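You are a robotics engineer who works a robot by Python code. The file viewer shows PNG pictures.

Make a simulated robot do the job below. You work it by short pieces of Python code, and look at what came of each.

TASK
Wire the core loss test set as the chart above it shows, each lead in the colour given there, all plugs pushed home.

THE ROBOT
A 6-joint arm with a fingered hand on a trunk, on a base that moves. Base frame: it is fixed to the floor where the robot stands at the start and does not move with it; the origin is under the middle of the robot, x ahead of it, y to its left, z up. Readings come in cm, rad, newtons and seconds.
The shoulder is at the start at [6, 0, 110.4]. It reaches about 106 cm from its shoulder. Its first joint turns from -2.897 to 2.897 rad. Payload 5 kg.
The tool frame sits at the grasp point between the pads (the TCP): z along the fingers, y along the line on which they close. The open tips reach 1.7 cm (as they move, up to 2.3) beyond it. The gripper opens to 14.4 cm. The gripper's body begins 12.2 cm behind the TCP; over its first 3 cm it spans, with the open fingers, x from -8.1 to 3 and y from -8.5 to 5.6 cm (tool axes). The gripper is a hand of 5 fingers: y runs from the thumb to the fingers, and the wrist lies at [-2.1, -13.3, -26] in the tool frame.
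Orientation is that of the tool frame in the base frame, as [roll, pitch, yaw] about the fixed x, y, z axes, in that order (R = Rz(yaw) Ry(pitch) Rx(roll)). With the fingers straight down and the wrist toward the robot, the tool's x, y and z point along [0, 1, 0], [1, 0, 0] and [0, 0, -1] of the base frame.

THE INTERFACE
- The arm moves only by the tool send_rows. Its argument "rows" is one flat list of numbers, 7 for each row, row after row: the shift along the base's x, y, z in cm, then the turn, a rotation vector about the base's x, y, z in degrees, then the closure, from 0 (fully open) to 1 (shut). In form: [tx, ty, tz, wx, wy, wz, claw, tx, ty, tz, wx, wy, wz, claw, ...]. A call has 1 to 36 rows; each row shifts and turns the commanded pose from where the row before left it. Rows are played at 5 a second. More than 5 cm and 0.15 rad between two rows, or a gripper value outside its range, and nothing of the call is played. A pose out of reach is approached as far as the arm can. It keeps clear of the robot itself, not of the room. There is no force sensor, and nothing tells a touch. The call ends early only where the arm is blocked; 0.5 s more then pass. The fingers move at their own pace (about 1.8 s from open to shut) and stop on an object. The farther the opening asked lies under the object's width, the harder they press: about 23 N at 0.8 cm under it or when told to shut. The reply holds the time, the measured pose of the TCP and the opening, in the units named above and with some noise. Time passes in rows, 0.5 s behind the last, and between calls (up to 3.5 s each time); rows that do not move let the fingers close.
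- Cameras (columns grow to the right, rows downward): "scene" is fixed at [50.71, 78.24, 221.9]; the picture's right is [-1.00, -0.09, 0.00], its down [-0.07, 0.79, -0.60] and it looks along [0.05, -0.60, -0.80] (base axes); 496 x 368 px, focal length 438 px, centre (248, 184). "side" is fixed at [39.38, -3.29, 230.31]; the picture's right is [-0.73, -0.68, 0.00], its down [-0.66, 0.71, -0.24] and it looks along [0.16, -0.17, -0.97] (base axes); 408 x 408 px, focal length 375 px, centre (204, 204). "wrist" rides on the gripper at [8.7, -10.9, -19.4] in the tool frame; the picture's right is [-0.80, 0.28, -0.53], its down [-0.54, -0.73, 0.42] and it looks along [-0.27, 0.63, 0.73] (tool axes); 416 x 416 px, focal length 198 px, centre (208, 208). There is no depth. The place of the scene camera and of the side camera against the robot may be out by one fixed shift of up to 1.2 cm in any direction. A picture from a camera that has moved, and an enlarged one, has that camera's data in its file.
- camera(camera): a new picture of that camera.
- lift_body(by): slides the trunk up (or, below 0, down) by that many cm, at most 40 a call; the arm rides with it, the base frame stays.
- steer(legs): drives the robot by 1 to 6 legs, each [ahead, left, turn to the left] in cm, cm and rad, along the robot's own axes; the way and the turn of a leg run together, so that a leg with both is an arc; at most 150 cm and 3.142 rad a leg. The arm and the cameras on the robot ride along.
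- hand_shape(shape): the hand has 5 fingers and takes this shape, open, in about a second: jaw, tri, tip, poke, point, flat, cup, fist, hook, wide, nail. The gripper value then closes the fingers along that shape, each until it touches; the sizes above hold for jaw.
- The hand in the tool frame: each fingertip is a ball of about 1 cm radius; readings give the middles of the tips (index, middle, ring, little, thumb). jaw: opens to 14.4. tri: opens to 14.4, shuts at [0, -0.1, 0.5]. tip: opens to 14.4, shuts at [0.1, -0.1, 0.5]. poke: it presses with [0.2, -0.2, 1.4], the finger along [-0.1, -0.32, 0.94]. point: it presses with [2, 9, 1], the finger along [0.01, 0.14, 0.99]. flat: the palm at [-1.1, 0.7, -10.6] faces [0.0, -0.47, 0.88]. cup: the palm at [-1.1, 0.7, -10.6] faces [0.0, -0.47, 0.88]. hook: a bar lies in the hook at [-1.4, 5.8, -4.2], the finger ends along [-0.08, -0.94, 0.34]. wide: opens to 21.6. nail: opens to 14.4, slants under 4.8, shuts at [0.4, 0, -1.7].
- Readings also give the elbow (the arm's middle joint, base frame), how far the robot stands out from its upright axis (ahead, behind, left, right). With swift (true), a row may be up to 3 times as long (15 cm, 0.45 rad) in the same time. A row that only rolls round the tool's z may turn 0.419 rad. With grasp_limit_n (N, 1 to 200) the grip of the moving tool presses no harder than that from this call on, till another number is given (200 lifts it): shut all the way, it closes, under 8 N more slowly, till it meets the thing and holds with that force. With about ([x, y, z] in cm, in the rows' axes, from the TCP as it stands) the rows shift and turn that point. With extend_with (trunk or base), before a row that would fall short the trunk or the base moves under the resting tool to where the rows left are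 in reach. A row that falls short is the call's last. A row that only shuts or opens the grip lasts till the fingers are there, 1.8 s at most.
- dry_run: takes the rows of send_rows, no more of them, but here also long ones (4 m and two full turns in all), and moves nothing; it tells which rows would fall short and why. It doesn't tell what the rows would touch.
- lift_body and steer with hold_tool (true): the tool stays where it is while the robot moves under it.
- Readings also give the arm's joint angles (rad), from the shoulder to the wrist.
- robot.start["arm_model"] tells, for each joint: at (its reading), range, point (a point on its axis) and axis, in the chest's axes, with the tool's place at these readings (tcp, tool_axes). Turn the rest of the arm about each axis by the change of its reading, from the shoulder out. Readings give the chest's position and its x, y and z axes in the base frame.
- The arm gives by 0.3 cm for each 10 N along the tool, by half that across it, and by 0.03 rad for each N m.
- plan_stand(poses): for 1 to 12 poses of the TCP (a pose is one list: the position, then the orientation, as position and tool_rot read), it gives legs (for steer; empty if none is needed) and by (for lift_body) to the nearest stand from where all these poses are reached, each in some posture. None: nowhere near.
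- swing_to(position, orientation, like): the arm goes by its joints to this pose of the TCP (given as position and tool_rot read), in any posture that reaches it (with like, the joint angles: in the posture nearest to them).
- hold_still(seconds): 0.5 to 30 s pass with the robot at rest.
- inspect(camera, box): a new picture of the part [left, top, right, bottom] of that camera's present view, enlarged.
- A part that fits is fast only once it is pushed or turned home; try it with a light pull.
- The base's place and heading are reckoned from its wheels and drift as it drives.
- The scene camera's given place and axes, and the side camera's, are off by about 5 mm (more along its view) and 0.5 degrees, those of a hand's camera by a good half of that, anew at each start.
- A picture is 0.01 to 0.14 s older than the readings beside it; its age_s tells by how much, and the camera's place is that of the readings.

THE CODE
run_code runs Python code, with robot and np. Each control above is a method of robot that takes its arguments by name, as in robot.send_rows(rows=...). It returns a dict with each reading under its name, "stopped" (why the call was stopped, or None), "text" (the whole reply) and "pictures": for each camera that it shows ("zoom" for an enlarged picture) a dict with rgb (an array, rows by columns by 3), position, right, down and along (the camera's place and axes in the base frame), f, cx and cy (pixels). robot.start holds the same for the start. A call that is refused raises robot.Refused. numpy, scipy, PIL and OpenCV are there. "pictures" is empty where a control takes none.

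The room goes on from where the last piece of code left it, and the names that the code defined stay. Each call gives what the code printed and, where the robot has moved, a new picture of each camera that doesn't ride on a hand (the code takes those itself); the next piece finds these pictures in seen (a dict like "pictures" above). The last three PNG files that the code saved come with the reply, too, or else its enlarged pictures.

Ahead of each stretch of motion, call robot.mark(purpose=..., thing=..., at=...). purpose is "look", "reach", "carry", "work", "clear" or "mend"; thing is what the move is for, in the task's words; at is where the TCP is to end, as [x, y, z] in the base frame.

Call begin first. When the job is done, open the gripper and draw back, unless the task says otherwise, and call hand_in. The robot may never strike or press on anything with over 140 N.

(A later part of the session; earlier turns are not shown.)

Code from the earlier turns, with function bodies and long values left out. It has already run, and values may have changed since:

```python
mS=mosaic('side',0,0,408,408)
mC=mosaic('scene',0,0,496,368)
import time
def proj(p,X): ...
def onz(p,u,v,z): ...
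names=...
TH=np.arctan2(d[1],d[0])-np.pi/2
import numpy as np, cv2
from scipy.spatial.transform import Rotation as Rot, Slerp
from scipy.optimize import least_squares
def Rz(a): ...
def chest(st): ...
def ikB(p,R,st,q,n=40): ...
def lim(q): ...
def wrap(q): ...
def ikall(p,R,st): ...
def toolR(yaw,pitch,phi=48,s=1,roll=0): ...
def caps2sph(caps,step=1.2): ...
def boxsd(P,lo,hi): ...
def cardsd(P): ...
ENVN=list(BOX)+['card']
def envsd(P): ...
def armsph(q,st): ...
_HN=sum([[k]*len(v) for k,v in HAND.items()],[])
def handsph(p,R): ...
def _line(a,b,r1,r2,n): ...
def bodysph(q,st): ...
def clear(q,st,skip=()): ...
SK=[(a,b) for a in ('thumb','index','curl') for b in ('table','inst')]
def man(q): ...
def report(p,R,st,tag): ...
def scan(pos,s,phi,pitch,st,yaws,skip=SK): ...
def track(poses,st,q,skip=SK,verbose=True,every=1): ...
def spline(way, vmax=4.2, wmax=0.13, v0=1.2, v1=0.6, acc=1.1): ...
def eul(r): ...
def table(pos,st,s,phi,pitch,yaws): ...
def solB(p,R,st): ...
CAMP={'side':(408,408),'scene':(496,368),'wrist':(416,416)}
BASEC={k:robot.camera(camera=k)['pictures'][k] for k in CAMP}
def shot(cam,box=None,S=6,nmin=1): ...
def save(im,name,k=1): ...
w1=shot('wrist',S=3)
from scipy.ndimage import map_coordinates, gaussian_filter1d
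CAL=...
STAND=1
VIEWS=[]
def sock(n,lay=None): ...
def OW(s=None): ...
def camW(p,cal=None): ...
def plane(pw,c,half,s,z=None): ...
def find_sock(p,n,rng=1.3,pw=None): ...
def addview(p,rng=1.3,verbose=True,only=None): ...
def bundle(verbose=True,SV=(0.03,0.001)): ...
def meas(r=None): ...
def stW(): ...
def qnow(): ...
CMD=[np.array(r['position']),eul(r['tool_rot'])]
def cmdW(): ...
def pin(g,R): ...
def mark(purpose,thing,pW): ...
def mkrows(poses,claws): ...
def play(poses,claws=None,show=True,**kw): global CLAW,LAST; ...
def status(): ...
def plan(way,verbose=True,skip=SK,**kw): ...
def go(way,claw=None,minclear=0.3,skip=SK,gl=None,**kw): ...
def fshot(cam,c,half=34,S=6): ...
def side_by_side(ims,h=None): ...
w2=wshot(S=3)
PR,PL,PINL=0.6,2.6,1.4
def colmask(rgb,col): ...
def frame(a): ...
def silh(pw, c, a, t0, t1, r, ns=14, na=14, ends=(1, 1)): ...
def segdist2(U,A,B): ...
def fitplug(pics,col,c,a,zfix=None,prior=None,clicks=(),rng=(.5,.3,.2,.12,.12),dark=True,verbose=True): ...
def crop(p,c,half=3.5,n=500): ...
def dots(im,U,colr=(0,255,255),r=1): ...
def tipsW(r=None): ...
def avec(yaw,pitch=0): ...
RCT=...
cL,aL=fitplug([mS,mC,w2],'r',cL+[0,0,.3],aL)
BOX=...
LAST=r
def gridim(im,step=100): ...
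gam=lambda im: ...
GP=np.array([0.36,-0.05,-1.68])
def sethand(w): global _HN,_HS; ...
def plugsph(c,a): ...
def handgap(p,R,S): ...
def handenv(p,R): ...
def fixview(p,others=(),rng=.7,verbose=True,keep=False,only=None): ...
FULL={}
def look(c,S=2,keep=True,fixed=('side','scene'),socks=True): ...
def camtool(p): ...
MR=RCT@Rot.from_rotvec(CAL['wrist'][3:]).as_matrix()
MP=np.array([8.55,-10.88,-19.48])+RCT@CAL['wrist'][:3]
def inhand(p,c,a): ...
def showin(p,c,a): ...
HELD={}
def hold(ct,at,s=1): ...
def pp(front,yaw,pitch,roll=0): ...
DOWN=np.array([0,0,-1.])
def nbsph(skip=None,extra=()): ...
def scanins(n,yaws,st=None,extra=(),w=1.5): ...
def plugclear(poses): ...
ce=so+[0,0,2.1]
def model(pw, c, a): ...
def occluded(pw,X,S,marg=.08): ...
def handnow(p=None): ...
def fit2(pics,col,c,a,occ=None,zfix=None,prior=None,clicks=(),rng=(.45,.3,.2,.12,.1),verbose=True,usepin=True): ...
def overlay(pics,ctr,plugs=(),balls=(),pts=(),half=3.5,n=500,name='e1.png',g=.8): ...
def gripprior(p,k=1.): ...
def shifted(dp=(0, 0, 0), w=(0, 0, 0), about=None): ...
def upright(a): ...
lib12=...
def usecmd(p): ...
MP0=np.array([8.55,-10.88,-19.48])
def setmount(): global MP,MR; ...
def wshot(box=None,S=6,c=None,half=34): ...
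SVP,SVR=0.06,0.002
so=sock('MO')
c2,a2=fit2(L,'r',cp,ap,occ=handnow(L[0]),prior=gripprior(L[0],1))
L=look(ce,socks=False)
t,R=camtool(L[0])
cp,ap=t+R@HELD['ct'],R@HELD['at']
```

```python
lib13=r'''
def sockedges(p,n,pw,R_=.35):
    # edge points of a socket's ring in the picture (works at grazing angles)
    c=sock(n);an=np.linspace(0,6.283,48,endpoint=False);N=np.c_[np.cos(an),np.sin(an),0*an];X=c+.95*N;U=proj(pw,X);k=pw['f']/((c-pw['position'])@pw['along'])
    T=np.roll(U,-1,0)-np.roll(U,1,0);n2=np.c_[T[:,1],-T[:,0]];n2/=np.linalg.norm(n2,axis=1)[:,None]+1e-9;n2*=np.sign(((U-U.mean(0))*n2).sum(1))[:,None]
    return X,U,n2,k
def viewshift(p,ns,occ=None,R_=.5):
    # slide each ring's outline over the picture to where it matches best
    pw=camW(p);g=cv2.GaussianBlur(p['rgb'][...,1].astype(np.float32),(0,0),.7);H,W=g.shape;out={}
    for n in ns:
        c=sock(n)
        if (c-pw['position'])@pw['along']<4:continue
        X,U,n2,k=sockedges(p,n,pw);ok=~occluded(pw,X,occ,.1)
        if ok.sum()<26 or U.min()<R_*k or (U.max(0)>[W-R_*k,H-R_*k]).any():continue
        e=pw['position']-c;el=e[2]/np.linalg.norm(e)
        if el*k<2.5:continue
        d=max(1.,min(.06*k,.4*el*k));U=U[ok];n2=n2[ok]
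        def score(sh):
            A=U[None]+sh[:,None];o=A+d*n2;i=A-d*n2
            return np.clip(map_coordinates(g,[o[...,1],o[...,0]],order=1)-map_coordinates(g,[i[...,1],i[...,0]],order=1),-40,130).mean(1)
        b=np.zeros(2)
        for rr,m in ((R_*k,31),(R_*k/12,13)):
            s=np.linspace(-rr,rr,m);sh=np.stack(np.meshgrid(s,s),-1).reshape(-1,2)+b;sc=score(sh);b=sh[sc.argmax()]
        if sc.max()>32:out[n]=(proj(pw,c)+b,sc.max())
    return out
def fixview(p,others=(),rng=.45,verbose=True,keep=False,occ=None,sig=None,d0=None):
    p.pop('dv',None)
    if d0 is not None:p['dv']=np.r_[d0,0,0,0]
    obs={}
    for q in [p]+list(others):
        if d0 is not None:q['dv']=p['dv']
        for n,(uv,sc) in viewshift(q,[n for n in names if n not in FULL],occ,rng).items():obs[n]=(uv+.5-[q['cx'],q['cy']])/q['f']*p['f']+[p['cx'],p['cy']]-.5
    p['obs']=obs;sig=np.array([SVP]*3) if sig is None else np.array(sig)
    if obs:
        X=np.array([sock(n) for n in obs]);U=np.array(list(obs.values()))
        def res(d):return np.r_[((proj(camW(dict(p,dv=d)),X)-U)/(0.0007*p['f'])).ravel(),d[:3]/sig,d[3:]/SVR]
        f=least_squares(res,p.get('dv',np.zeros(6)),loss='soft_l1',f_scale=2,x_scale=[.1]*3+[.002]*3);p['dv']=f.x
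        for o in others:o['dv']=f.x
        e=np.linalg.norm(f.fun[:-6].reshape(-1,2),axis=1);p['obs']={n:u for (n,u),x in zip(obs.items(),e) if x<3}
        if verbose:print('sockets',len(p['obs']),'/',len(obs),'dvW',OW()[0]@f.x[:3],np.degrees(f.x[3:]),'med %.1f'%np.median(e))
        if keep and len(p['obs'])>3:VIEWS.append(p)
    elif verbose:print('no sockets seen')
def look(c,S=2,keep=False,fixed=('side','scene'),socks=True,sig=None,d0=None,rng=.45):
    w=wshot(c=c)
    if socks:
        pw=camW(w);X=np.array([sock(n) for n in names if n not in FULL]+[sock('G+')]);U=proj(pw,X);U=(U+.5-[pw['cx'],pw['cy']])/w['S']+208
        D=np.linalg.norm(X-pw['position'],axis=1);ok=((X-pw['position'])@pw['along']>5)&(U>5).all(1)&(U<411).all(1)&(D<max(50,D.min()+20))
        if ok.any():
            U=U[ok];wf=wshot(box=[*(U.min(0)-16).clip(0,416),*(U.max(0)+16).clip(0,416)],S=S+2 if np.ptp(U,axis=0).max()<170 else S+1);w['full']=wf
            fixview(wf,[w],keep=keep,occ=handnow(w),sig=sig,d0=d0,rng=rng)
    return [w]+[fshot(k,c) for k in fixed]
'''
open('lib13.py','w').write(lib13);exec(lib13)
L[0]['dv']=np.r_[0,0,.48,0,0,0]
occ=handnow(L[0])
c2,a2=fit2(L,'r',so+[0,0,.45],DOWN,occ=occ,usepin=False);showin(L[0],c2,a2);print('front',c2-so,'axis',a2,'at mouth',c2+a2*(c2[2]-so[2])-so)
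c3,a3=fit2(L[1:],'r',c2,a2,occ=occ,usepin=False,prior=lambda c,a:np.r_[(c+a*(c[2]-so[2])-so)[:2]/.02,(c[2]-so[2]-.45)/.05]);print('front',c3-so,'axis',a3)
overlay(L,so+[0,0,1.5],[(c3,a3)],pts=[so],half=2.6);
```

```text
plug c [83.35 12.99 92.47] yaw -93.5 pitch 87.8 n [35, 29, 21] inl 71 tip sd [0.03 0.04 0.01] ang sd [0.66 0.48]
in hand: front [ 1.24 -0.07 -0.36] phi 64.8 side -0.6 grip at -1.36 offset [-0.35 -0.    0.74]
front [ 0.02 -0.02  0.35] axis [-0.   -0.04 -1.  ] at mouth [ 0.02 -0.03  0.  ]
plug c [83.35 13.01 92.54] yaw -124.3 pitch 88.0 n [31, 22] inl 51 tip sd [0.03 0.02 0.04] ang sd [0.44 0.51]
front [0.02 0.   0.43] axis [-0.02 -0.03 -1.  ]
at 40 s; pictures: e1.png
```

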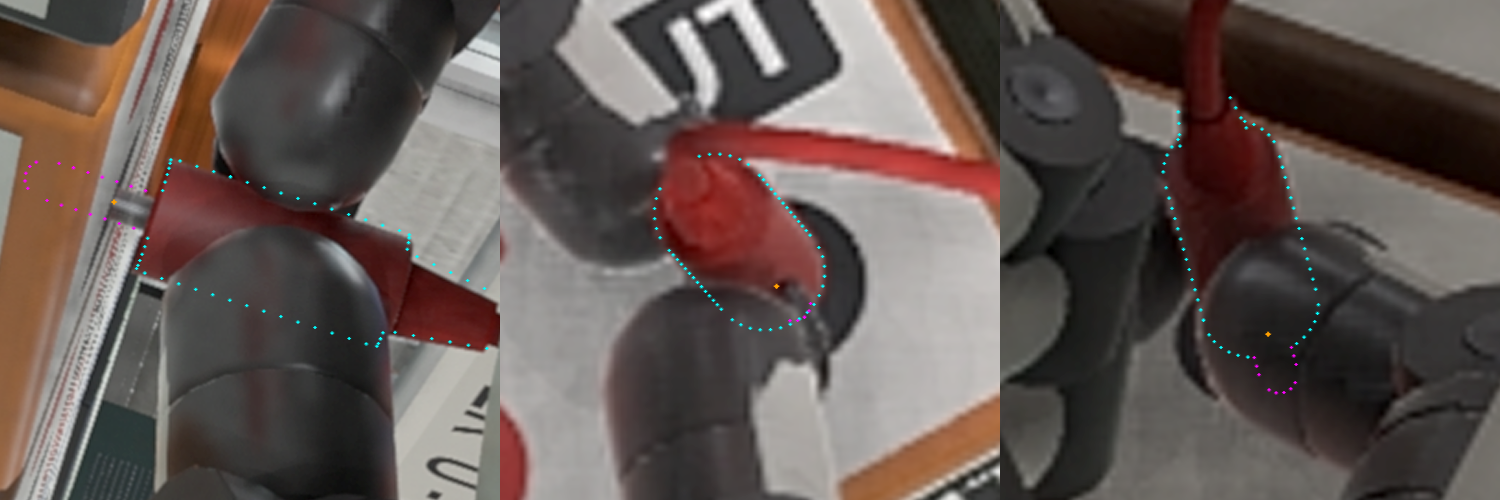

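```python
play([shifted([-.04,-.13,0])]*2)
L=look(so+[0,0,1.2],sig=[.15,.15,.5],d0=[0,0,.3]);occ=handnow(L[0])
c2,a2=fit2(L,'r',so+[0,0,.3],DOWN,occ=occ,usepin=False);showin(L[0],c2,a2);print('front',c2-so,'axis',a2)
overlay(L,so+[0,0,1.5],[(c2,a2)],pts=[so],half=2.6);
```

```text
t 41.0 pinch [83.41 13.78 93.56] err [0.05 0.05 0.25] [-0.08  0.02 -0.02] w 0.28 tips [0.49, 1.18, -1.47] [0.11, -1.39, -1.72] q [-0.38  1.2   1.    2.36 -1.7  -1.76] z 116.74
sockets 1 / 1 dvW [0.05 0.06 0.21] [-0.   -0.    0.01] med 0.0
plug c [83.33 13.   92.21] yaw 60.5 pitch 89.3 n [36, 28, 26] inl 78 tip sd [0.03 0.04 0.01] ang sd [0.74 0.51]
in hand: front [ 1.26 -0.1  -0.44] phi 67.6 side -0.3 grip at -1.30 offset [-0.31 -0.04  0.74]
front [ 0.   -0.    0.09] axis [ 0.01  0.01 -1.  ]
at 41 s; pictures: scene, side, e1.png
```

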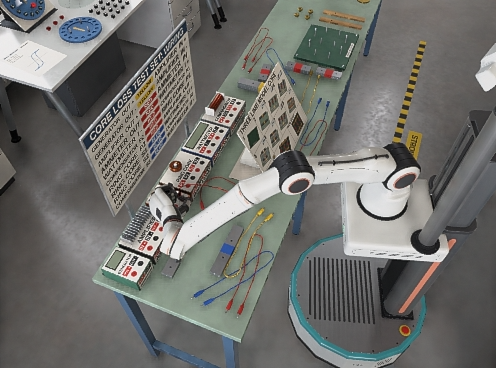

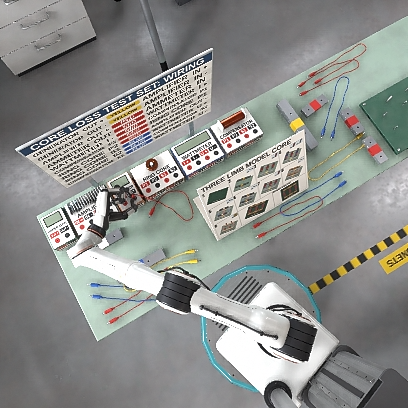

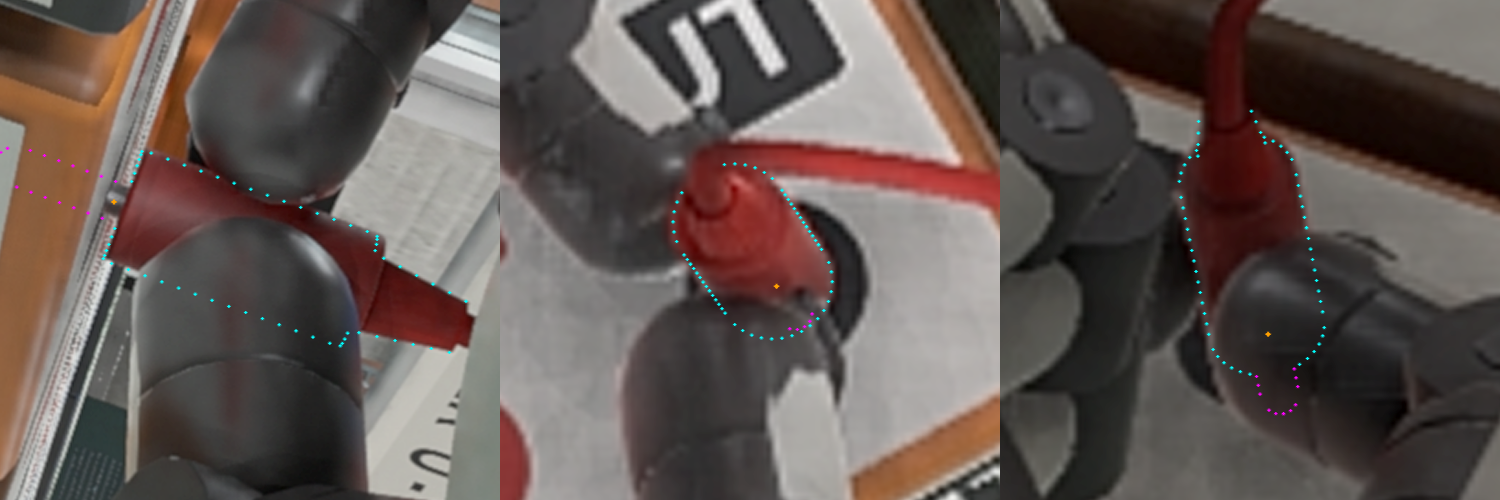

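```python
play([shifted([.02,.03,-.12]),shifted([.02,.03,-.25])])
L=look(so+[0,0,1.2],sig=[.15,.15,.5],d0=[0,0,.3]);occ=handnow(L[0])
c2,a2=fit2(L,'r',so+[0,0,.1],DOWN,occ=occ,usepin=False);showin(L[0],c2,a2);print('front',c2-so,'axis',a2)
overlay(L,so+[0,0,1.0],[],pts=[so],half=2.2);
```

```text
t 41.8 pinch [83.34 13.72 93.32] err [-0.04 -0.03  0.26] [-0.08  0.02 -0.13] w 0.28 tips [0.49, 1.18, -1.47] [0.11, -1.39, -1.72] q [-0.38  1.2   0.99  2.36 -1.7  -1.76] z 116.75
no sockets seen
plug c [83.32 13.01 92.07] yaw 59.3 pitch 89.2 n [40, 24, 26] inl 80 tip sd [0.03 0.04 0.01] ang sd [0.75 0.5 ]
in hand: front [ 1.26 -0.09 -0.48] phi 67.7 side -0.2 grip at -1.29 offset [-0.29 -0.04  0.71]
front [-0.01  0.   -0.05] axis [ 0.01  0.01 -1.  ]
at 42 s; pictures: scene, side, e1.png
```

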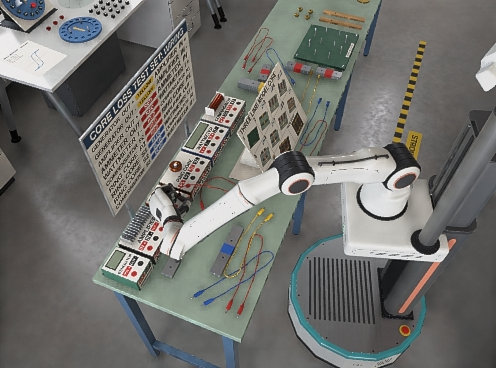

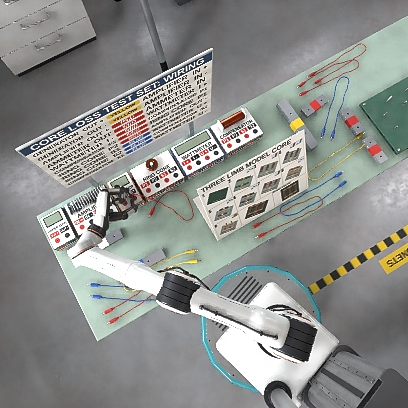

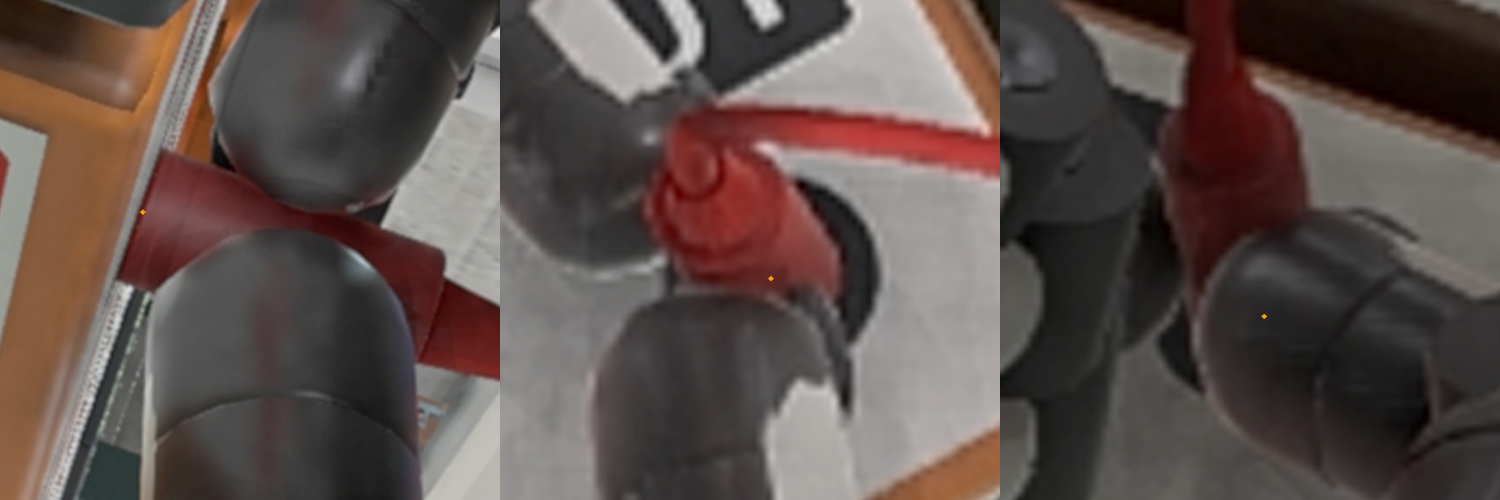

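```python
mark('work','plug in AMMETER OUT',cmdW()[0]+[0,0,.6])
play([shifted([0,0,.15]),shifted([0,0,.28]),shifted([0,0,.28]),shifted([0,0,.45]),shifted([0,0,.62])],1.0,grasp_limit_n=3)
L=look(so+[0,0,1.2],socks=False)
overlay(L,so+[0,0,1.0],[],pts=[so],half=2.2);
```

```text
t 43.2 pinch [83.41 13.82 93.41] err [ 0.03  0.06 -0.27] [-0.19  0.18 -0.1 ] w 0.35 tips [0.49, 1.18, -1.47] [0.41, -1.6, -1.72] q [-0.38  1.2   0.99  2.37 -1.71 -1.76] z 116.81
at 43 s; pictures: scene, side, e1.png
```

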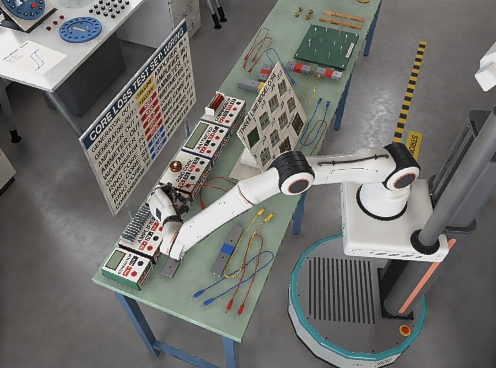

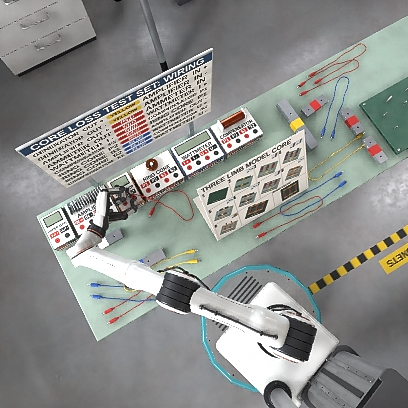

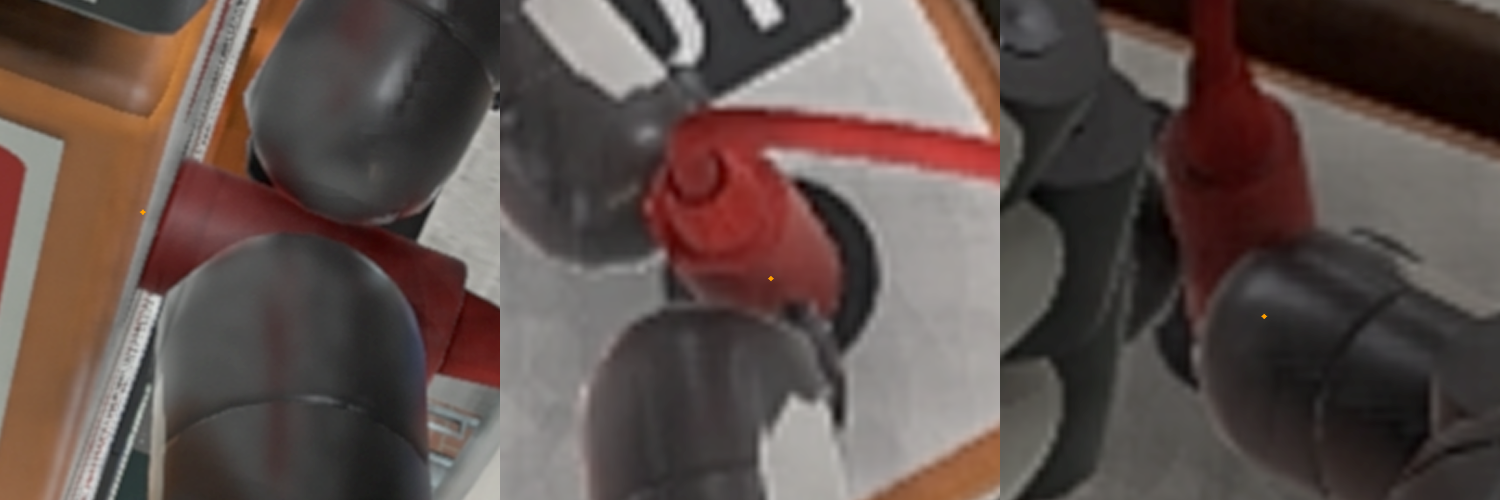

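```python
FULL['MO']='r'
def nominal(phi,s=1,k=1.65,off=.77):
    f=np.radians(phi);at=np.array([s*np.sin(f),0,np.cos(f)]);d=np.array([-s*np.cos(f),0,np.sin(f)]);hold(GP+k*at+off*d,at,s)
def scan2(n,st,yaws):
    q=None;out=[]
    for yaw in yaws:
        p,R=pp(sock(n)-[0,0,.2],yaw,90);ok=False
        if q is not None:q,ok=ikB(p,R,st,q,15)
        if not ok or q[4]>0 or lim(q)<0:
            if q is None or yaw%20==0:q=solB(p,R,st)
            else:q=None
        if q is None:continue
        if lim(q)>.1 and man(q)>2.5:
            c=clear(q,st,SK)
            if c[0]>.5:out.append('%d:%.1f'%(yaw,c[0]))
    return ' '.join(out)
sethand(1.8);t0=time.time()
for phi in (52,60,67):
    nominal(phi)
    for n in ('WI+','WU+','WU-','CP1','CS2'):
        for st,yaws in (((10,-8,-TH,117),range(50,125,5)),((20,5,-TH,117),range(50,125,5)),((13,-25,-TH,118),range(200,290,10)),((15,-65,-TH,118),range(200,290,10))):
            if n[0]=='C' and yaws[0]<100:continue
            print(phi,n,st[:2],scan2(n,st,yaws))
print(time.time()-t0)
```

```text
52 WI+ (10, -8) 50:3.7 55:3.7 60:3.7 65:3.4 70:3.3 75:3.3 80:3.3 85:3.5 90:3.4 95:3.3 100:3.2 105:2.3 110:1.1
52 WI+ (20, 5) 50:3.7 55:3.7 60:3.7 65:3.4 70:3.3 75:3.3 80:3.3 85:3.5 90:3.4 95:3.3 100:3.2 105:2.3 110:1.1
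52 WI+ (13, -25) 230:0.7 240:1.5
52 WI+ (15, -65) 
52 WU+ (10, -8) 50:2.0 55:2.9 60:3.7 65:3.7 70:3.7 75:2.9 80:2.3 85:1.3
52 WU+ (20, 5) 50:2.0 55:2.9 60:3.7 65:3.7 70:3.8 75:4.2 80:3.2 85:1.6
52 WU+ (13, -25) 240:1.0
52 WU+ (15, -65) 230:0.7 240:1.5 250:0.7
52 WU- (10, -8) 50:1.9 55:2.0 60:1.7 65:1.3 70:0.6
52 WU- (20, 5) 50:1.9 55:2.8 60:3.7 65:3.5 70:2.4 75:1.2
52 WU- (13, -25) 240:0.6
52 WU- (15, -65) 230:1.0 240:1.5 250:0.6
52 CP1 (13, -25) 
52 CP1 (15, -65) 220:0.5 230:1.8 240:1.1
52 CS2 (13, -25) 200:1.1 210:2.6 220:2.7 230:0.7
52 CS2 (15, -65) 200:1.1 210:2.6 220:3.1 230:3.4 240:3.0 250:2.1 260:1.2
60 WI+ (10, -8) 50:0.9 55:0.9 60:0.9 65:0.9 70:1.0 75:2.1 80:2.3 85:2.5 90:2.6 95:2.6 100:2.7 105:2.6 110:2.5 115:1.4
60 WI+ (20, 5) 50:0.9 55:0.9 60:0.9 65:0.9 70:1.0 75:2.1 80:2.3 85:2.5 90:2.6 95:2.6 100:2.7 105:2.6 110:2.5 115:1.4
60 WI+ (13, -25) 
60 WI+ (15, -65) 
60 WU+ (10, -8) 55:0.9 60:0.9 65:0.9 70:1.0 75:2.1 80:3.2 85:2.8 90:1.3
60 WU+ (20, 5) 55:0.9 60:0.9 65:0.9 70:1.0 75:2.1 80:3.2 85:2.8 90:1.3
60 WU+ (13, -25) 
60 WU+ (15, -65) 
60 WU- (10, -8) 55:0.8 60:0.9 65:0.9 70:1.0 75:0.8
60 WU- (20, 5) 55:0.8 60:0.9 65:0.9 70:1.0 75:2.1 80:1.3
60 WU- (13, -25) 
60 WU- (15, -65) 250:0.5
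60 CP1 (13, -25) 
60 CP1 (15, -65) 230:1.8 240:1.1
60 CS2 (13, -25) 210:1.6 220:2.5 230:1.5
60 CS2 (15, -65) 210:1.6 220:2.5 230:3.1 240:3.0 250:2.2 260:1.3
67 WI+ (10, -8) 75:0.8 80:1.4 85:1.7 90:1.9 95:2.1 100:2.2 105:2.3 110:2.3 115:1.8 120:1.1
67 WI+ (20, 5) 75:0.8 80:1.4 85:1.7 90:1.9 95:2.1 100:2.2 105:2.3 110:2.3 115:1.8 120:1.1
67 WI+ (13, -25) 
67 WI+ (15, -65) 
67 WU+ (10, -8) 75:0.8 80:2.3 85:2.3 90:1.7
67 WU+ (20, 5) 75:0.8 80:2.3 85:2.3 90:1.7
67 WU+ (13, -25) 
67 WU+ (15, -65) 
67 WU- (10, -8) 75:0.8 80:1.4 85:0.6
67 WU- (20, 5) 75:0.8 80:2.3 85:0.9
67 WU- (13, -25) 
67 WU- (15, -65) 
67 CP1 (13, -25) 
67 CP1 (15, -65) 230:1.9 240:1.1 250:0.5
67 CS2 (13, -25) 210:0.9 220:1.9 230:2.1
67 CS2 (15, -65) 210:0.9 220:2.0 230:2.7 240:2.8 250:2.3 260:1.3
11.191052198410034
at 43 s; pictures: none, as the robot has not moved
```

```python
lib14=r'''
ZT=86.08
def orthoW(p,x0,x1,y0,y1,z,s=10,grid=10):
    pw=camW(p);ys=y1-(np.arange(int((y1-y0)*s))+.5)/s;xs=x1-(np.arange(int((x1-x0)*s))+.5)/s
    Y,X=np.meshgrid(ys,xs);uv=proj(pw,np.stack([X,Y,np.full_like(X,z)],-1)).astype(np.float32)
    im=cv2.remap(p['rgb'],uv[...,0],uv[...,1],cv2.INTER_LINEAR)
    if grid:
        ov=im.copy();gx=np.arange(np.ceil(x0/grid)*grid,x1,grid);gy=np.arange(np.ceil(y0/grid)*grid,y1,grid)
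        for x in gx:r=int((x1-x)*s);cv2.line(ov,(0,r),(im.shape[1],r),(0,0,0),1)
        for y in gy:c=int((y1-y)*s);cv2.line(ov,(c,0),(c,im.shape[0]),(0,0,0),1)
        im=cv2.addWeighted(im,.8,ov,.2,0)
        for x in gx:cv2.putText(im,'%g'%x,(2,int((x1-x)*s)-2),0,.45,(255,0,255),1)
        for y in gy:cv2.putText(im,'%g'%y,(int((y1-y)*s)+2,12),0,.45,(255,0,255),1)
    return im
def areashot(cam,x0,x1,y0,y1,S=4,z=(86,98)):
    U=proj(camW(dict(BASEC[cam],cam=cam)),np.array([[x,y,h] for x in (x0,x1) for y in (y0,y1) for h in z]));W,H=CAMP[cam]
    p=shot(cam,[max(0,U[:,0].min()),max(0,U[:,1].min()),min(W,U[:,0].max()),min(H,U[:,1].max())],S);p['stand']=STAND;return p
def survey(x0,x1,y0,y1,s=11,S=4,name='e2.png',cams=('side','scene'),stack='h'):
    P=[areashot(k,x0,x1,y0,y1,S) for k in cams];ims=[orthoW(p,x0,x1,y0,y1,ZT+.6,s) for p in P]
    save(np.hstack(ims) if stack=='h' else np.vstack(ims),name);return P
def coarse(p,col,xy,yaw,rng=2.5,dy=40,z=None):
    z=ZT+.6 if z is None else z;s=12;half=rng+3.2;im=plane(camW(p),np.r_[xy,z],half,s);m=(colmask(im,col)>.17).astype(np.float32);best=(-1e9,)
    n=int(6*s);g=(np.arange(n)+.5)/s-3;Y,X=np.meshgrid(-g,-g)
    for y in np.arange(yaw-dy,yaw+dy+1,4):
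        a=avec(y);t=X*a[0]+Y*a[1];d=np.abs(-X*a[1]+Y*a[0])
        T=((np.abs(t)<1.3)&(d<.6))*1.+((t<-1.3)&(t>-2.6)&(d<.3))*1.-((t>-1.3)&(t<1.9)&(d>.7)&(d<1.1))*.7-((t>1.4)&(t<2.2)&(d<.7))*1.5
        sc=cv2.matchTemplate(m,T.astype(np.float32),cv2.TM_CCORR);i,j=np.unravel_index(sc.argmax(),sc.shape)
        if sc.max()>best[0]:best=(sc.max(),np.r_[xy[0]+half-(i+n/2)/s,xy[1]+half-(j+n/2)/s,z]+1.3*a,a)
    return best[1],best[2],best[0]/s/s
def locate(col,xy,yaw,rng=2.5,dy=40,extra=(),flat=True,name='e1.png',z=None):
    P=[fshot(k,np.r_[xy,ZT+.6 if z is None else z]) for k in ('side','scene')]+list(extra)
    c,a,sc=max((coarse(p,col,xy,yaw,rng,dy,z) for p in P),key=lambda x:x[2])
    c,a=fit2(P,col,c,a,occ=handnow(),zfix=ZT+.6 if flat else None)
    if name:overlay(P,c-1.3*a,[(c,a)],n=330,name=name)
    return c,a
def yawof(a):return float(np.degrees(np.arctan2(a[1],a[0])))
def pickpose(c,a,phi=54,s=1,roll=None,k=1.7,h=1.27):
    roll=-2.5*s if roll is None else roll;R=toolR(yawof(a),0,phi,s,roll);g=c-k*a;g[2]=c[2]-.6+h;return g,R
def pickcheck(c,a,opts,nb=None,st=None):
    st=st or stW();sethand(2.2)
    for s,phi in opts:
        g,R=pickpose(c,a,phi,s);P=pin(g,R);q=solB(*P,st);e=handenv(*P);Hs=handsph(*P);D=(envsd(Hs[:,:3])-Hs[:,3:4])[:,1:];i,j=np.unravel_index(D.argmin(),D.shape)
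        print(s,phi,'hand %.1f %s-%s'%(D[i,j],_HN[i],ENVN[j+1]),'curl',e['curl'][0],'no ik' if q is None else 'q %s lim %.2f man %.0f clear %.1f %s-%s'%(q,lim(q),man(q),*clear(q,st,SK)),'' if nb is None else handgap(*P,nb))
'''
open('lib14.py','w').write(lib14);exec(lib14)
cc,aa=fit2([w2,mS,mC],'r',cL,aL);print(cc)
P=survey(42,98,-25,50)
c,a=locate('r',[75,9],130)
pickcheck(c,a,[(1,54),(1,65),(1,75),(-1,45),(-1,60)])
```

```text
plug c [73.07 14.28 86.68] yaw 8.5 pitch 0.3 n [66, 75, 66] inl 195 tip sd [0.01 0.01 0.04] ang sd [0.28 0.81]
[73.07 14.28 86.68]
plug c [75.85 10.98 86.7 ] yaw 125.2 pitch 0.1 n [74, 25] inl 99 tip sd [0.02 0.01 0.03] ang sd [0.33 0.51]
1 54 hand -4.1 curl-inst curl -4.13 q [ 0.36  0.92  1.57 -1.57 -1.07  1.97] lim 0.99 man 10 clear -4.9 fore-card 
1 65 hand -3.3 curl-inst curl -3.31 q [ 0.31  0.81  1.69 -1.6  -0.85  1.79] lim 0.88 man 8 clear -4.4 fore-card 
1 75 hand -2.7 curl-inst curl -2.71 q [ 0.26  0.73  1.78 -1.59 -0.64  1.61] lim 0.78 man 6 clear -4.0 fore-card 
-1 45 hand -3.3 thumb-inst curl 1.03 no ik 
-1 60 hand -3.1 cam-chart curl 1.78 no ik
at 43 s; pictures: e2.png, e1.png
```

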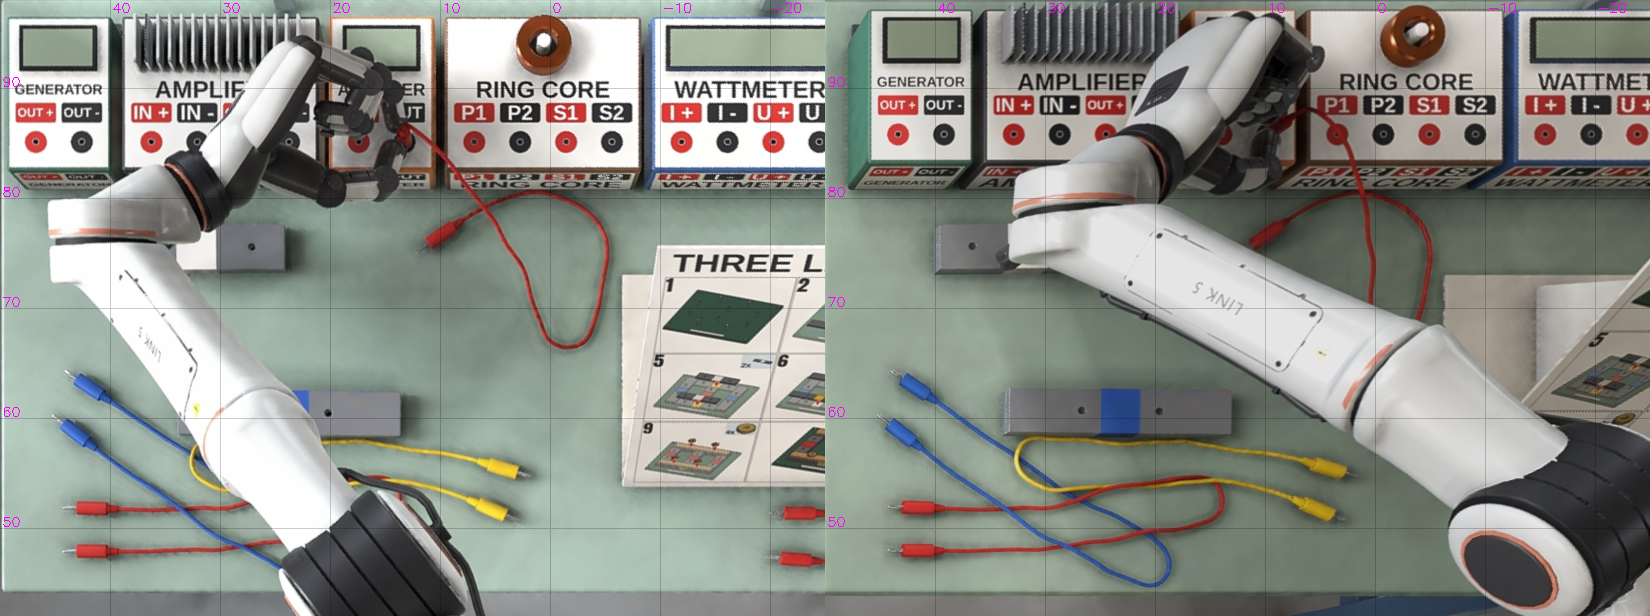

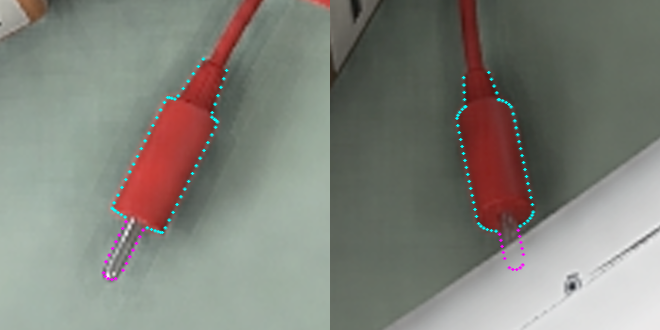

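```python
cB,aB=c,a
BOX['table']=([44.3,-230,82],[98.3,50.2,ZT]);BOX['inst']=([80.8,-44.1,85],[94.6,47.9,92.12]);_LO=np.array([v[0] for v in BOX.values()],float);_HI=np.array([v[1] for v in BOX.values()],float)
# front face of the boxes, from the pictures
pw=camW(mS);print('box foot',onz(pw,708+180,675+540,ZT),onz(pw,930+180,552+540,ZT),'top edge',onz(pw,700+180,650+540,92.12))
sethand(2.2)
for phi in (45,55):
  for dl in (0,10,20):
    for k in (.9,1.3):
        R=toolR(yawof(aB)+180+dl,0,phi,-1,2.5);g=cB-k*aB;g[2]=ZT+1.27;P=pin(g,R);q=solB(*P,stW())
        Hs=handsph(*P);D=(envsd(Hs[:,:3])-Hs[:,3:4])[:,1:];i,j=np.unravel_index(D.argmin(),D.shape)
        print(phi,dl,k,'hand %.1f %s-%s'%(D[i,j],_HN[i],ENVN[j+1]),q,'%.2f %.0f'%(lim(q),man(q)),handgap(*P,nbsph())['index'])
```

```text
box foot [80.93  9.4  86.08] [80.89 -7.47 86.08] top edge [80.86  9.   92.12]
45 0 0.9 hand -0.6 index-inst [-0.22  0.69  2.04  1.11 -0.82 -1.16] 0.52 8 3.23
45 0 1.3 hand -0.8 index-inst [-0.22  0.69  2.04  1.1  -0.81 -1.16] 0.53 8 2.93
45 10 0.9 hand 0.5 index-inst [-0.16  0.66  2.11  0.76 -0.78 -1.03] 0.46 8 4.12
45 10 1.3 hand 0.2 index-inst [-0.15  0.66  2.11  0.75 -0.77 -1.02] 0.46 8 3.82
45 20 0.9 hand 1.1 index-inst [-0.08  0.64  2.15  0.4  -0.76 -0.88] 0.42 9 4.9
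45 20 1.3 hand 0.9 index-inst [-0.07  0.64  2.15  0.39 -0.76 -0.88] 0.42 9 4.62
55 0 0.9 hand -0.8 index-inst [-0.15  0.63  2.05  0.94 -0.59 -1.1 ] 0.52 6 2.7
55 0 1.3 hand -1.1 index-inst [-0.14  0.63  2.04  0.93 -0.59 -1.09] 0.52 6 2.36
55 10 0.9 hand 0.2 index-inst [-0.08  0.61  2.09  0.52 -0.54 -0.9 ] 0.48 6 3.7
55 10 1.3 hand -0.0 index-inst [-0.07  0.61  2.08  0.51 -0.54 -0.89] 0.48 6 3.37
55 20 0.9 hand 0.8 curl-inst [-0.01  0.6   2.11  0.09 -0.53 -0.67] 0.46 6 4.61
55 20 1.3 hand 0.6 curl-inst [-0.    0.61  2.1   0.07 -0.53 -0.66] 0.46 6 4.3
at 43 s; pictures: none, as the robot has not moved
```

```python
mark('clear','plug in AMMETER OUT',cmdW()[0]+[0,3,3])
play([shifted([0,0,-.2]),shifted([0,0,-.2])],0.83,grasp_limit_n=5)
Rr=toolR(yawof(aB)+195,0,47,-1,2.5);gr=cB-1.1*aB;gr[2]=ZT+1.27
h=avec(87);sethand(2.4)
way=[shifted(h*1.8+[0,0,.8]),shifted(h*3.2+[-1.5,0,3]),pin(gr+[-1.5,2,8],Rr),pin(gr+[-.1,0,2.4],Rr)]
poses,info=plan(way);print(min(min(handgap(*P_,nbsph()).values()) for P_ in poses))
mark('reach','second plug of the red lead',way[-1][0])
go(way,claw=0.84)
L=look(gr+[0,0,.5]);occ=handnow(L[0])
c,a=fit2(L,'r',cB,aB,occ=occ,zfix=ZT+.6)
overlay(L,gr+[0,0,.5],[(c,a)],half=4.5);
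```

```text
t 44.1 pinch [83.43 13.81 93.38] err [ 0.04  0.06 -0.1 ] [-0.19  0.18 -0.1 ] w 1.37 tips [0.46, 1.92, -1.5] [0.45, -2.1, -1.75] q [-0.38  1.2   0.99  2.37 -1.71 -1.76] z 116.82
{'n': 14, 'lim': np.float64(0.39), 'man': np.float64(6.1), 'jump': np.float64(0.33), 'clear': (np.float64(0.9), 'index', 'fins', 0), 'q': array([-0.1 ,  0.57,  2.14,  0.54, -0.67, -0.97])}
1.64
n 14 lim 0.39 clear (np.float64(0.9), 'index', 'fins', 0)
t 47.5 pinch [76.37  9.94 89.69] err [-0.02 -0.14 -0.06] [-0.16  0.2   0.01] w 2.4 tips [0.32, 2.26, -1.53] [0.29, -2.2, -1.79] q [-0.1   0.57  2.14  0.54 -0.66 -0.98] z 116.73
sockets 7 / 7 dvW [-0.07 -0.03 -0.05] [-0.12  0.18  0.05] med 0.3
plug c [75.92 10.97 86.68] yaw 124.1 pitch 0.6 n [74, 14, 0] inl 85 tip sd [0.04 0.01 0.02] ang sd [0.51 0.32]
at 48 s; pictures: scene, side, e1.png
```

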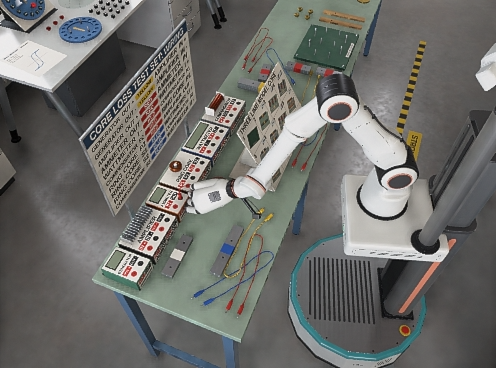

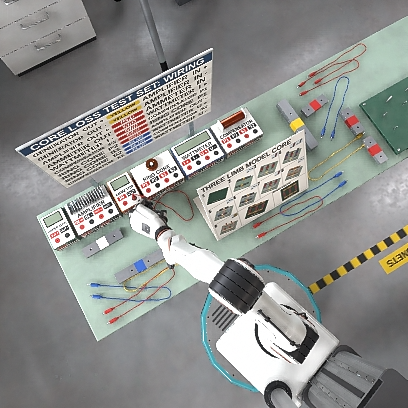

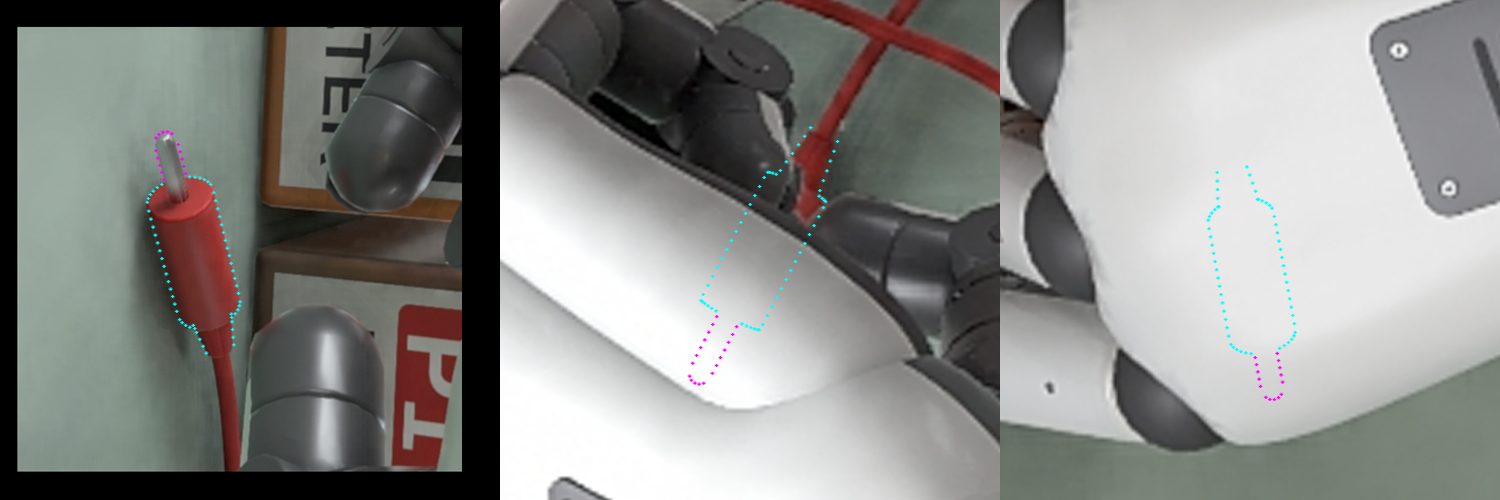

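```python
mark('reach','second plug of the red lead',gr)
go([pin(gr+[0,0,1],Rr),pin(gr,Rr)],vmax=1.5,v1=.25,minclear=.2)
play([pin(gr,Rr)],1.0,grasp_limit_n=5)
Rr2=Rz(np.radians(-55))@Rr;gs=np.array([69.8,17.5,gr[2]])
mark('mend','second plug of the red lead',gs)
sethand(.9)
go([pin(gr+[0,0,1.0],Rr),pin(gr+[-2.5,1.5,1.6],Rz(np.radians(-8))@Rr),pin(gs+[.3,-.6,1.2],Rr2),pin(gs+[0,0,.5],Rr2)],v0=.5,minclear=.2)
L=look(gs,socks=False)
c,a,sc=coarse(L[0],'r',gs[:2],85,z=ZT+1.1);c,a=fit2(L,'r',c,a,occ=handnow(L[0]));showin(L[0],c,a)
overlay(L,gs,[(c,a)],half=4.5);P=survey(55,92,-20,30,s=12)
```

```text
n 3 lim 0.44 clear (np.float64(5.1), 'palm', 'table', 2)
t 48.5 pinch [76.36  9.95 87.2 ] err [-0.13 -0.13 -0.15] [-0.16  0.2   0.01] w 2.4 tips [0.32, 2.26, -1.53] [0.29, -2.2, -1.79] q [-0.1   0.64  2.12  0.53 -0.71 -0.93] z 116.73
t 50.0 pinch [76.35  9.95 87.2 ] err [-0.14 -0.13 -0.15] [-0.16  0.2   0.01] w 0.55 tips [0.48, 1.09, -1.58] [0.31, -1.73, -1.81] q [-0.1   0.64  2.13  0.53 -0.71 -0.93] z 116.73
n 12 lim 0.42 clear (np.float64(1.8), 'thumb', 'bl', 11)
t 52.8 pinch [69.75 17.5  87.79] err [-0.06 -0.   -0.06] [-0.19  0.03 -0.1 ] w 0.01 tips [0.49, 0.6, -1.64] [0.32, -1.06, -1.8] q [-0.5   0.87  1.61  2.35 -1.33 -1.34] z 116.8
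plug c [73.42 21.12 87.18] yaw 45.0 pitch -0.0 n [0, 0, 0] inl 0 tip sd [2.06 2.06 2.12] ang sd [28.65 28.65]
in hand: front [ 3.77  3.22 -3.75] phi 130.9 side 40.2 grip at -5.12 offset [ 0.46 -0.03  0.49]
at 53 s; pictures: scene, side, e1.png, e2.png
```

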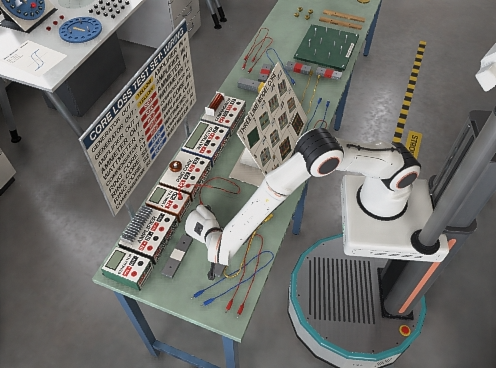

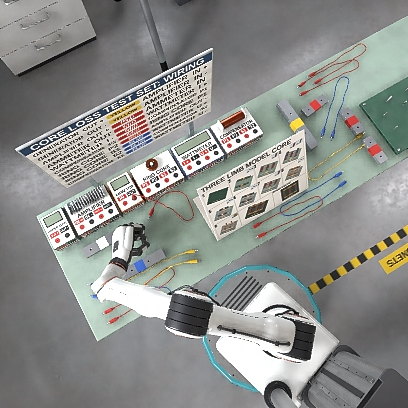

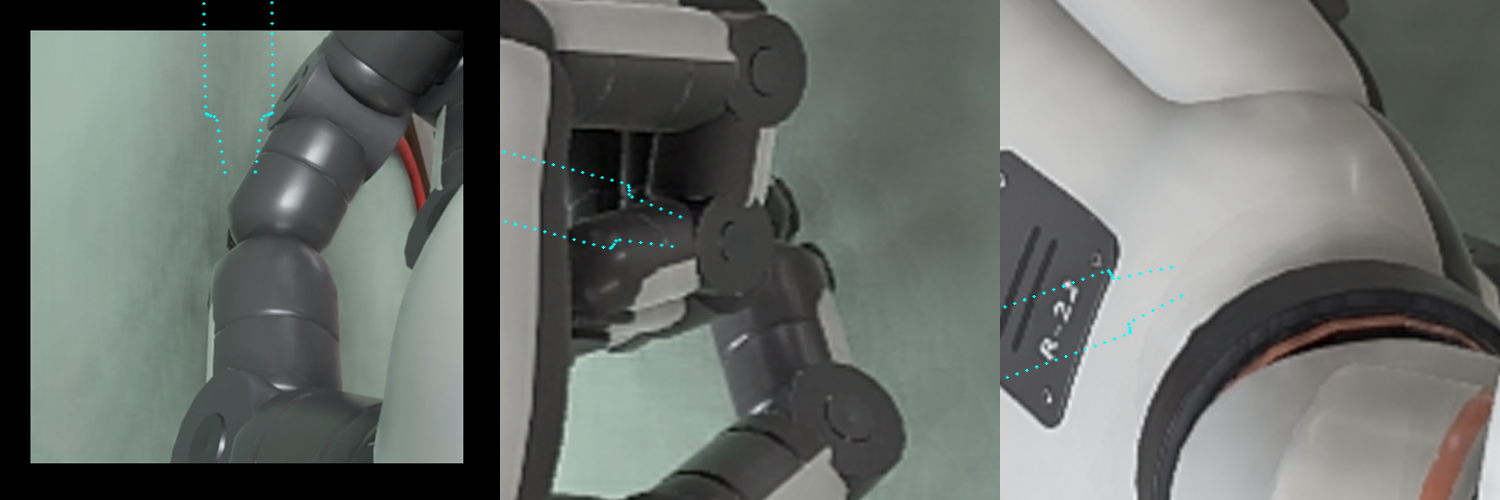

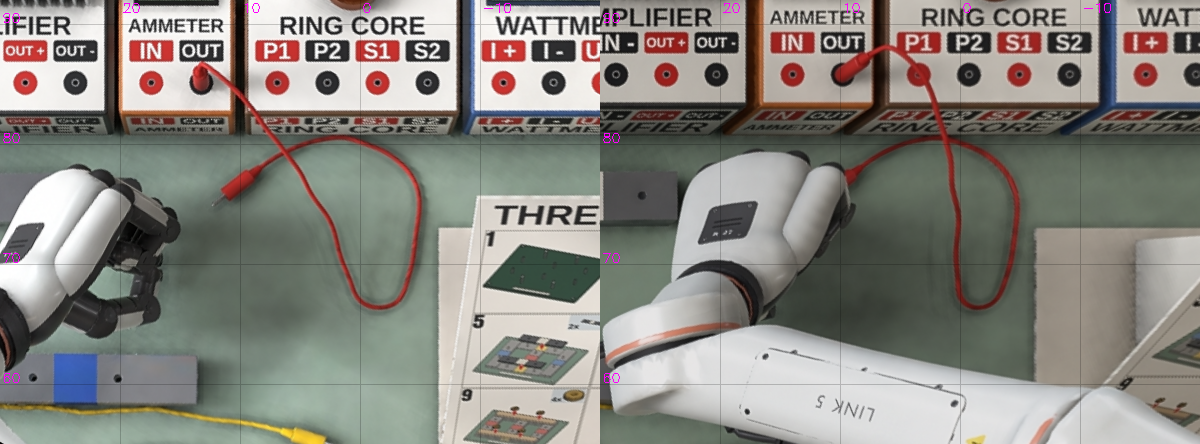

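```python
cB,aB=locate('r',cB[:2],128,rng=1.5,dy=24)
sethand(2.1)
for phi,dl,k in ((50,5,1.1),(50,10,1.1),(56,10,1.0),(50,14,1.1)):
    R=toolR(yawof(aB)+180+dl,0,phi,-1,2.5);g=cB-k*aB;g[2]=ZT+1.2;P=pin(g,R)
    Hs=handsph(*P);D=(envsd(Hs[:,:3])-Hs[:,3:4])[:,1:];i,j=np.unravel_index(D.argmin(),D.shape);print(phi,dl,k,'hand %.1f %s-%s'%(D[i,j],_HN[i],ENVN[j+1]))
```

```text
plug c [75.76 11.2  86.69] yaw 128.1 pitch 0.0 n [71, 24] inl 95 tip sd [0.02 0.01 0.03] ang sd [0.35 0.51]
50 5 1.1 hand 0.1 index-inst
50 10 1.1 hand 0.6 index-inst
56 10 1.0 hand 0.4 curl-inst
50 14 1.1 hand 0.8 index-inst
at 53 s; pictures: e1.png
```

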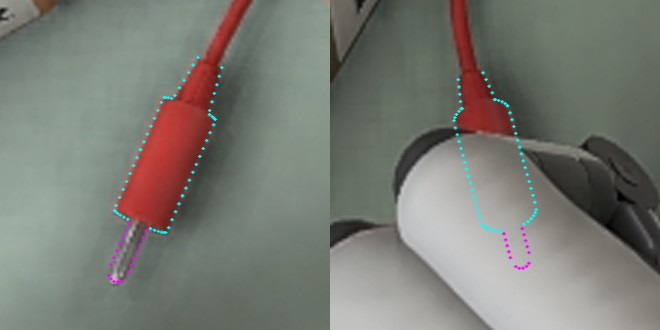

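```python
Rr=toolR(yawof(aB)+187,0,53,-1,2.5);gr=cB-1.1*aB;gr[2]=ZT+1.12
mark('mend','second plug of the red lead',gr)
sethand(2.2)
go([pin(gs+[1.5,-2,2.6],Rz(np.radians(-42))@Rr),pin(gr+[-1.0,.6,3],Rr),pin(gr+[0,0,1],Rr),pin(gr,Rr)],claw=.85,v1=.25,minclear=.1)
play([pin(gr,Rr)],1.0,grasp_limit_n=5)
L=look(gr,socks=False)
overlay(L[:2],gr,[(cB,aB)],half=3.5,g=.6);
```

```text
n 12 lim 0.43 clear (np.float64(1.9), 'thumb', 'bl', 0)
t 55.6 pinch [76.27 10.33 87.38] err [-0.18 -0.01  0.17] [ 0.04  0.29 -0.24] w 2.2 tips [0.49, 2.11, -1.57] [0.32, -2.17, -1.78] q [-0.1   0.62  2.09  0.59 -0.58 -0.94] z 116.82
t 56.7 pinch [76.28 10.34 87.37] err [-0.16  0.    0.16] [ 0.04  0.29 -0.12] w 0.7 tips [0.45, 1.23, -1.62] [0.31, -1.73, -1.81] q [-0.1   0.62  2.09  0.59 -0.58 -0.94] z 116.82
at 57 s; pictures: scene, side, e1.png
```

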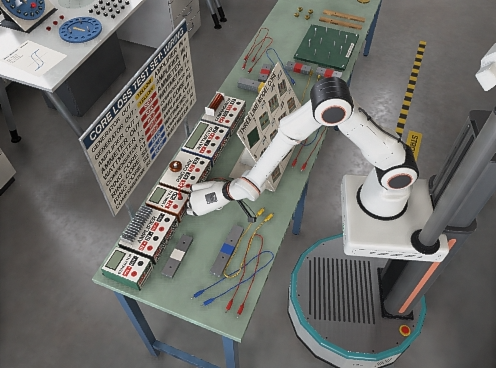

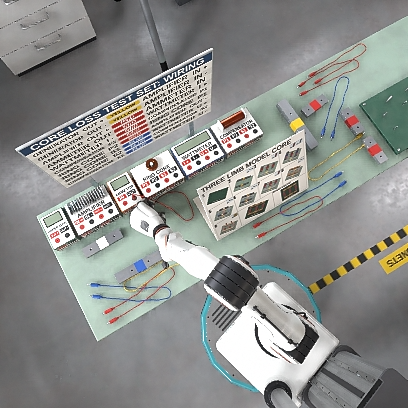

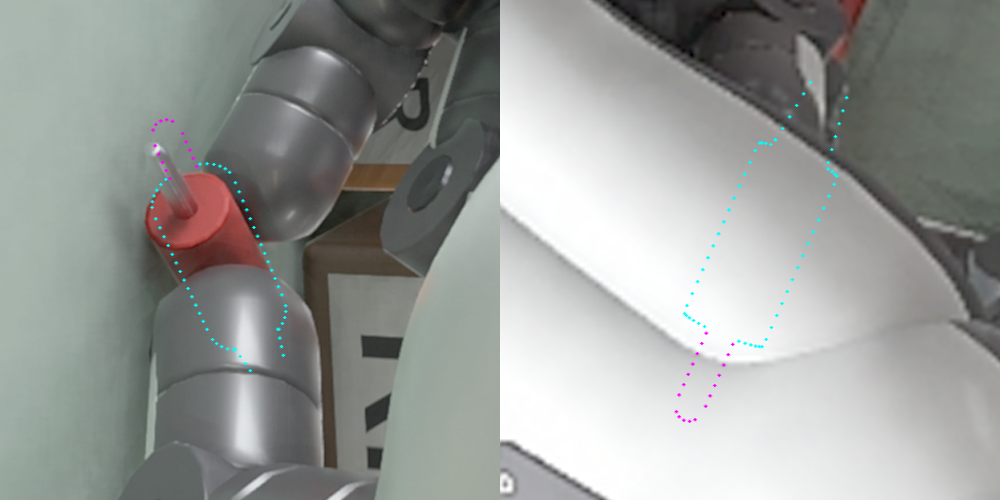

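```python
Rr2=Rz(np.radians(-50))@Rr;gs=np.array([69.8,17.0,gr[2]+.2])
mark('mend','second plug of the red lead',gs)
sethand(1.0)
go([pin(gr+[-.4,.1,.2],Rr),pin(gr+[-2.5,1.5,.25],Rz(np.radians(-8))@Rr),pin(gs,Rr2)],v0=.5,minclear=.1,gl=7)
L=look(gs,socks=False)
c,a=fit2(L,'r',np.r_[gs[:2]+1.1*avec(85)[:2],ZT+.6],avec(85),occ=handnow(L[0]));showin(L[0],c,a)
overlay(L[:2],gs,[(c,a)],half=3.5,g=.6);P=survey(55,92,-20,30,s=12,cams=('side',))
```

```text
n 11 lim 0.45 clear (np.float64(1.5), 'thumb', 'bl', 8)
t 59.3 pinch [69.65 16.95 87.33] err [-0.16 -0.04 -0.08] [ 0.21  0.3  -0.19] w 0.45 tips [0.44, 1.17, -1.61] [0.29, -1.45, -1.69] q [-0.46  0.81  1.7   2.29 -1.19 -1.31] z 116.74
plug c [69.78 18.01 86.7 ] yaw 84.0 pitch 2.7 n [34, 20, 0] inl 46 tip sd [0.04 0.03 0.05] ang sd [0.72 1.23]
in hand: front [ 1.57 -0.19 -1.73] phi 124.3 side 1.0 grip at -1.03 offset [ 0.36 -0.16  0.53]
at 59 s; pictures: scene, side, e1.png, e2.png
```

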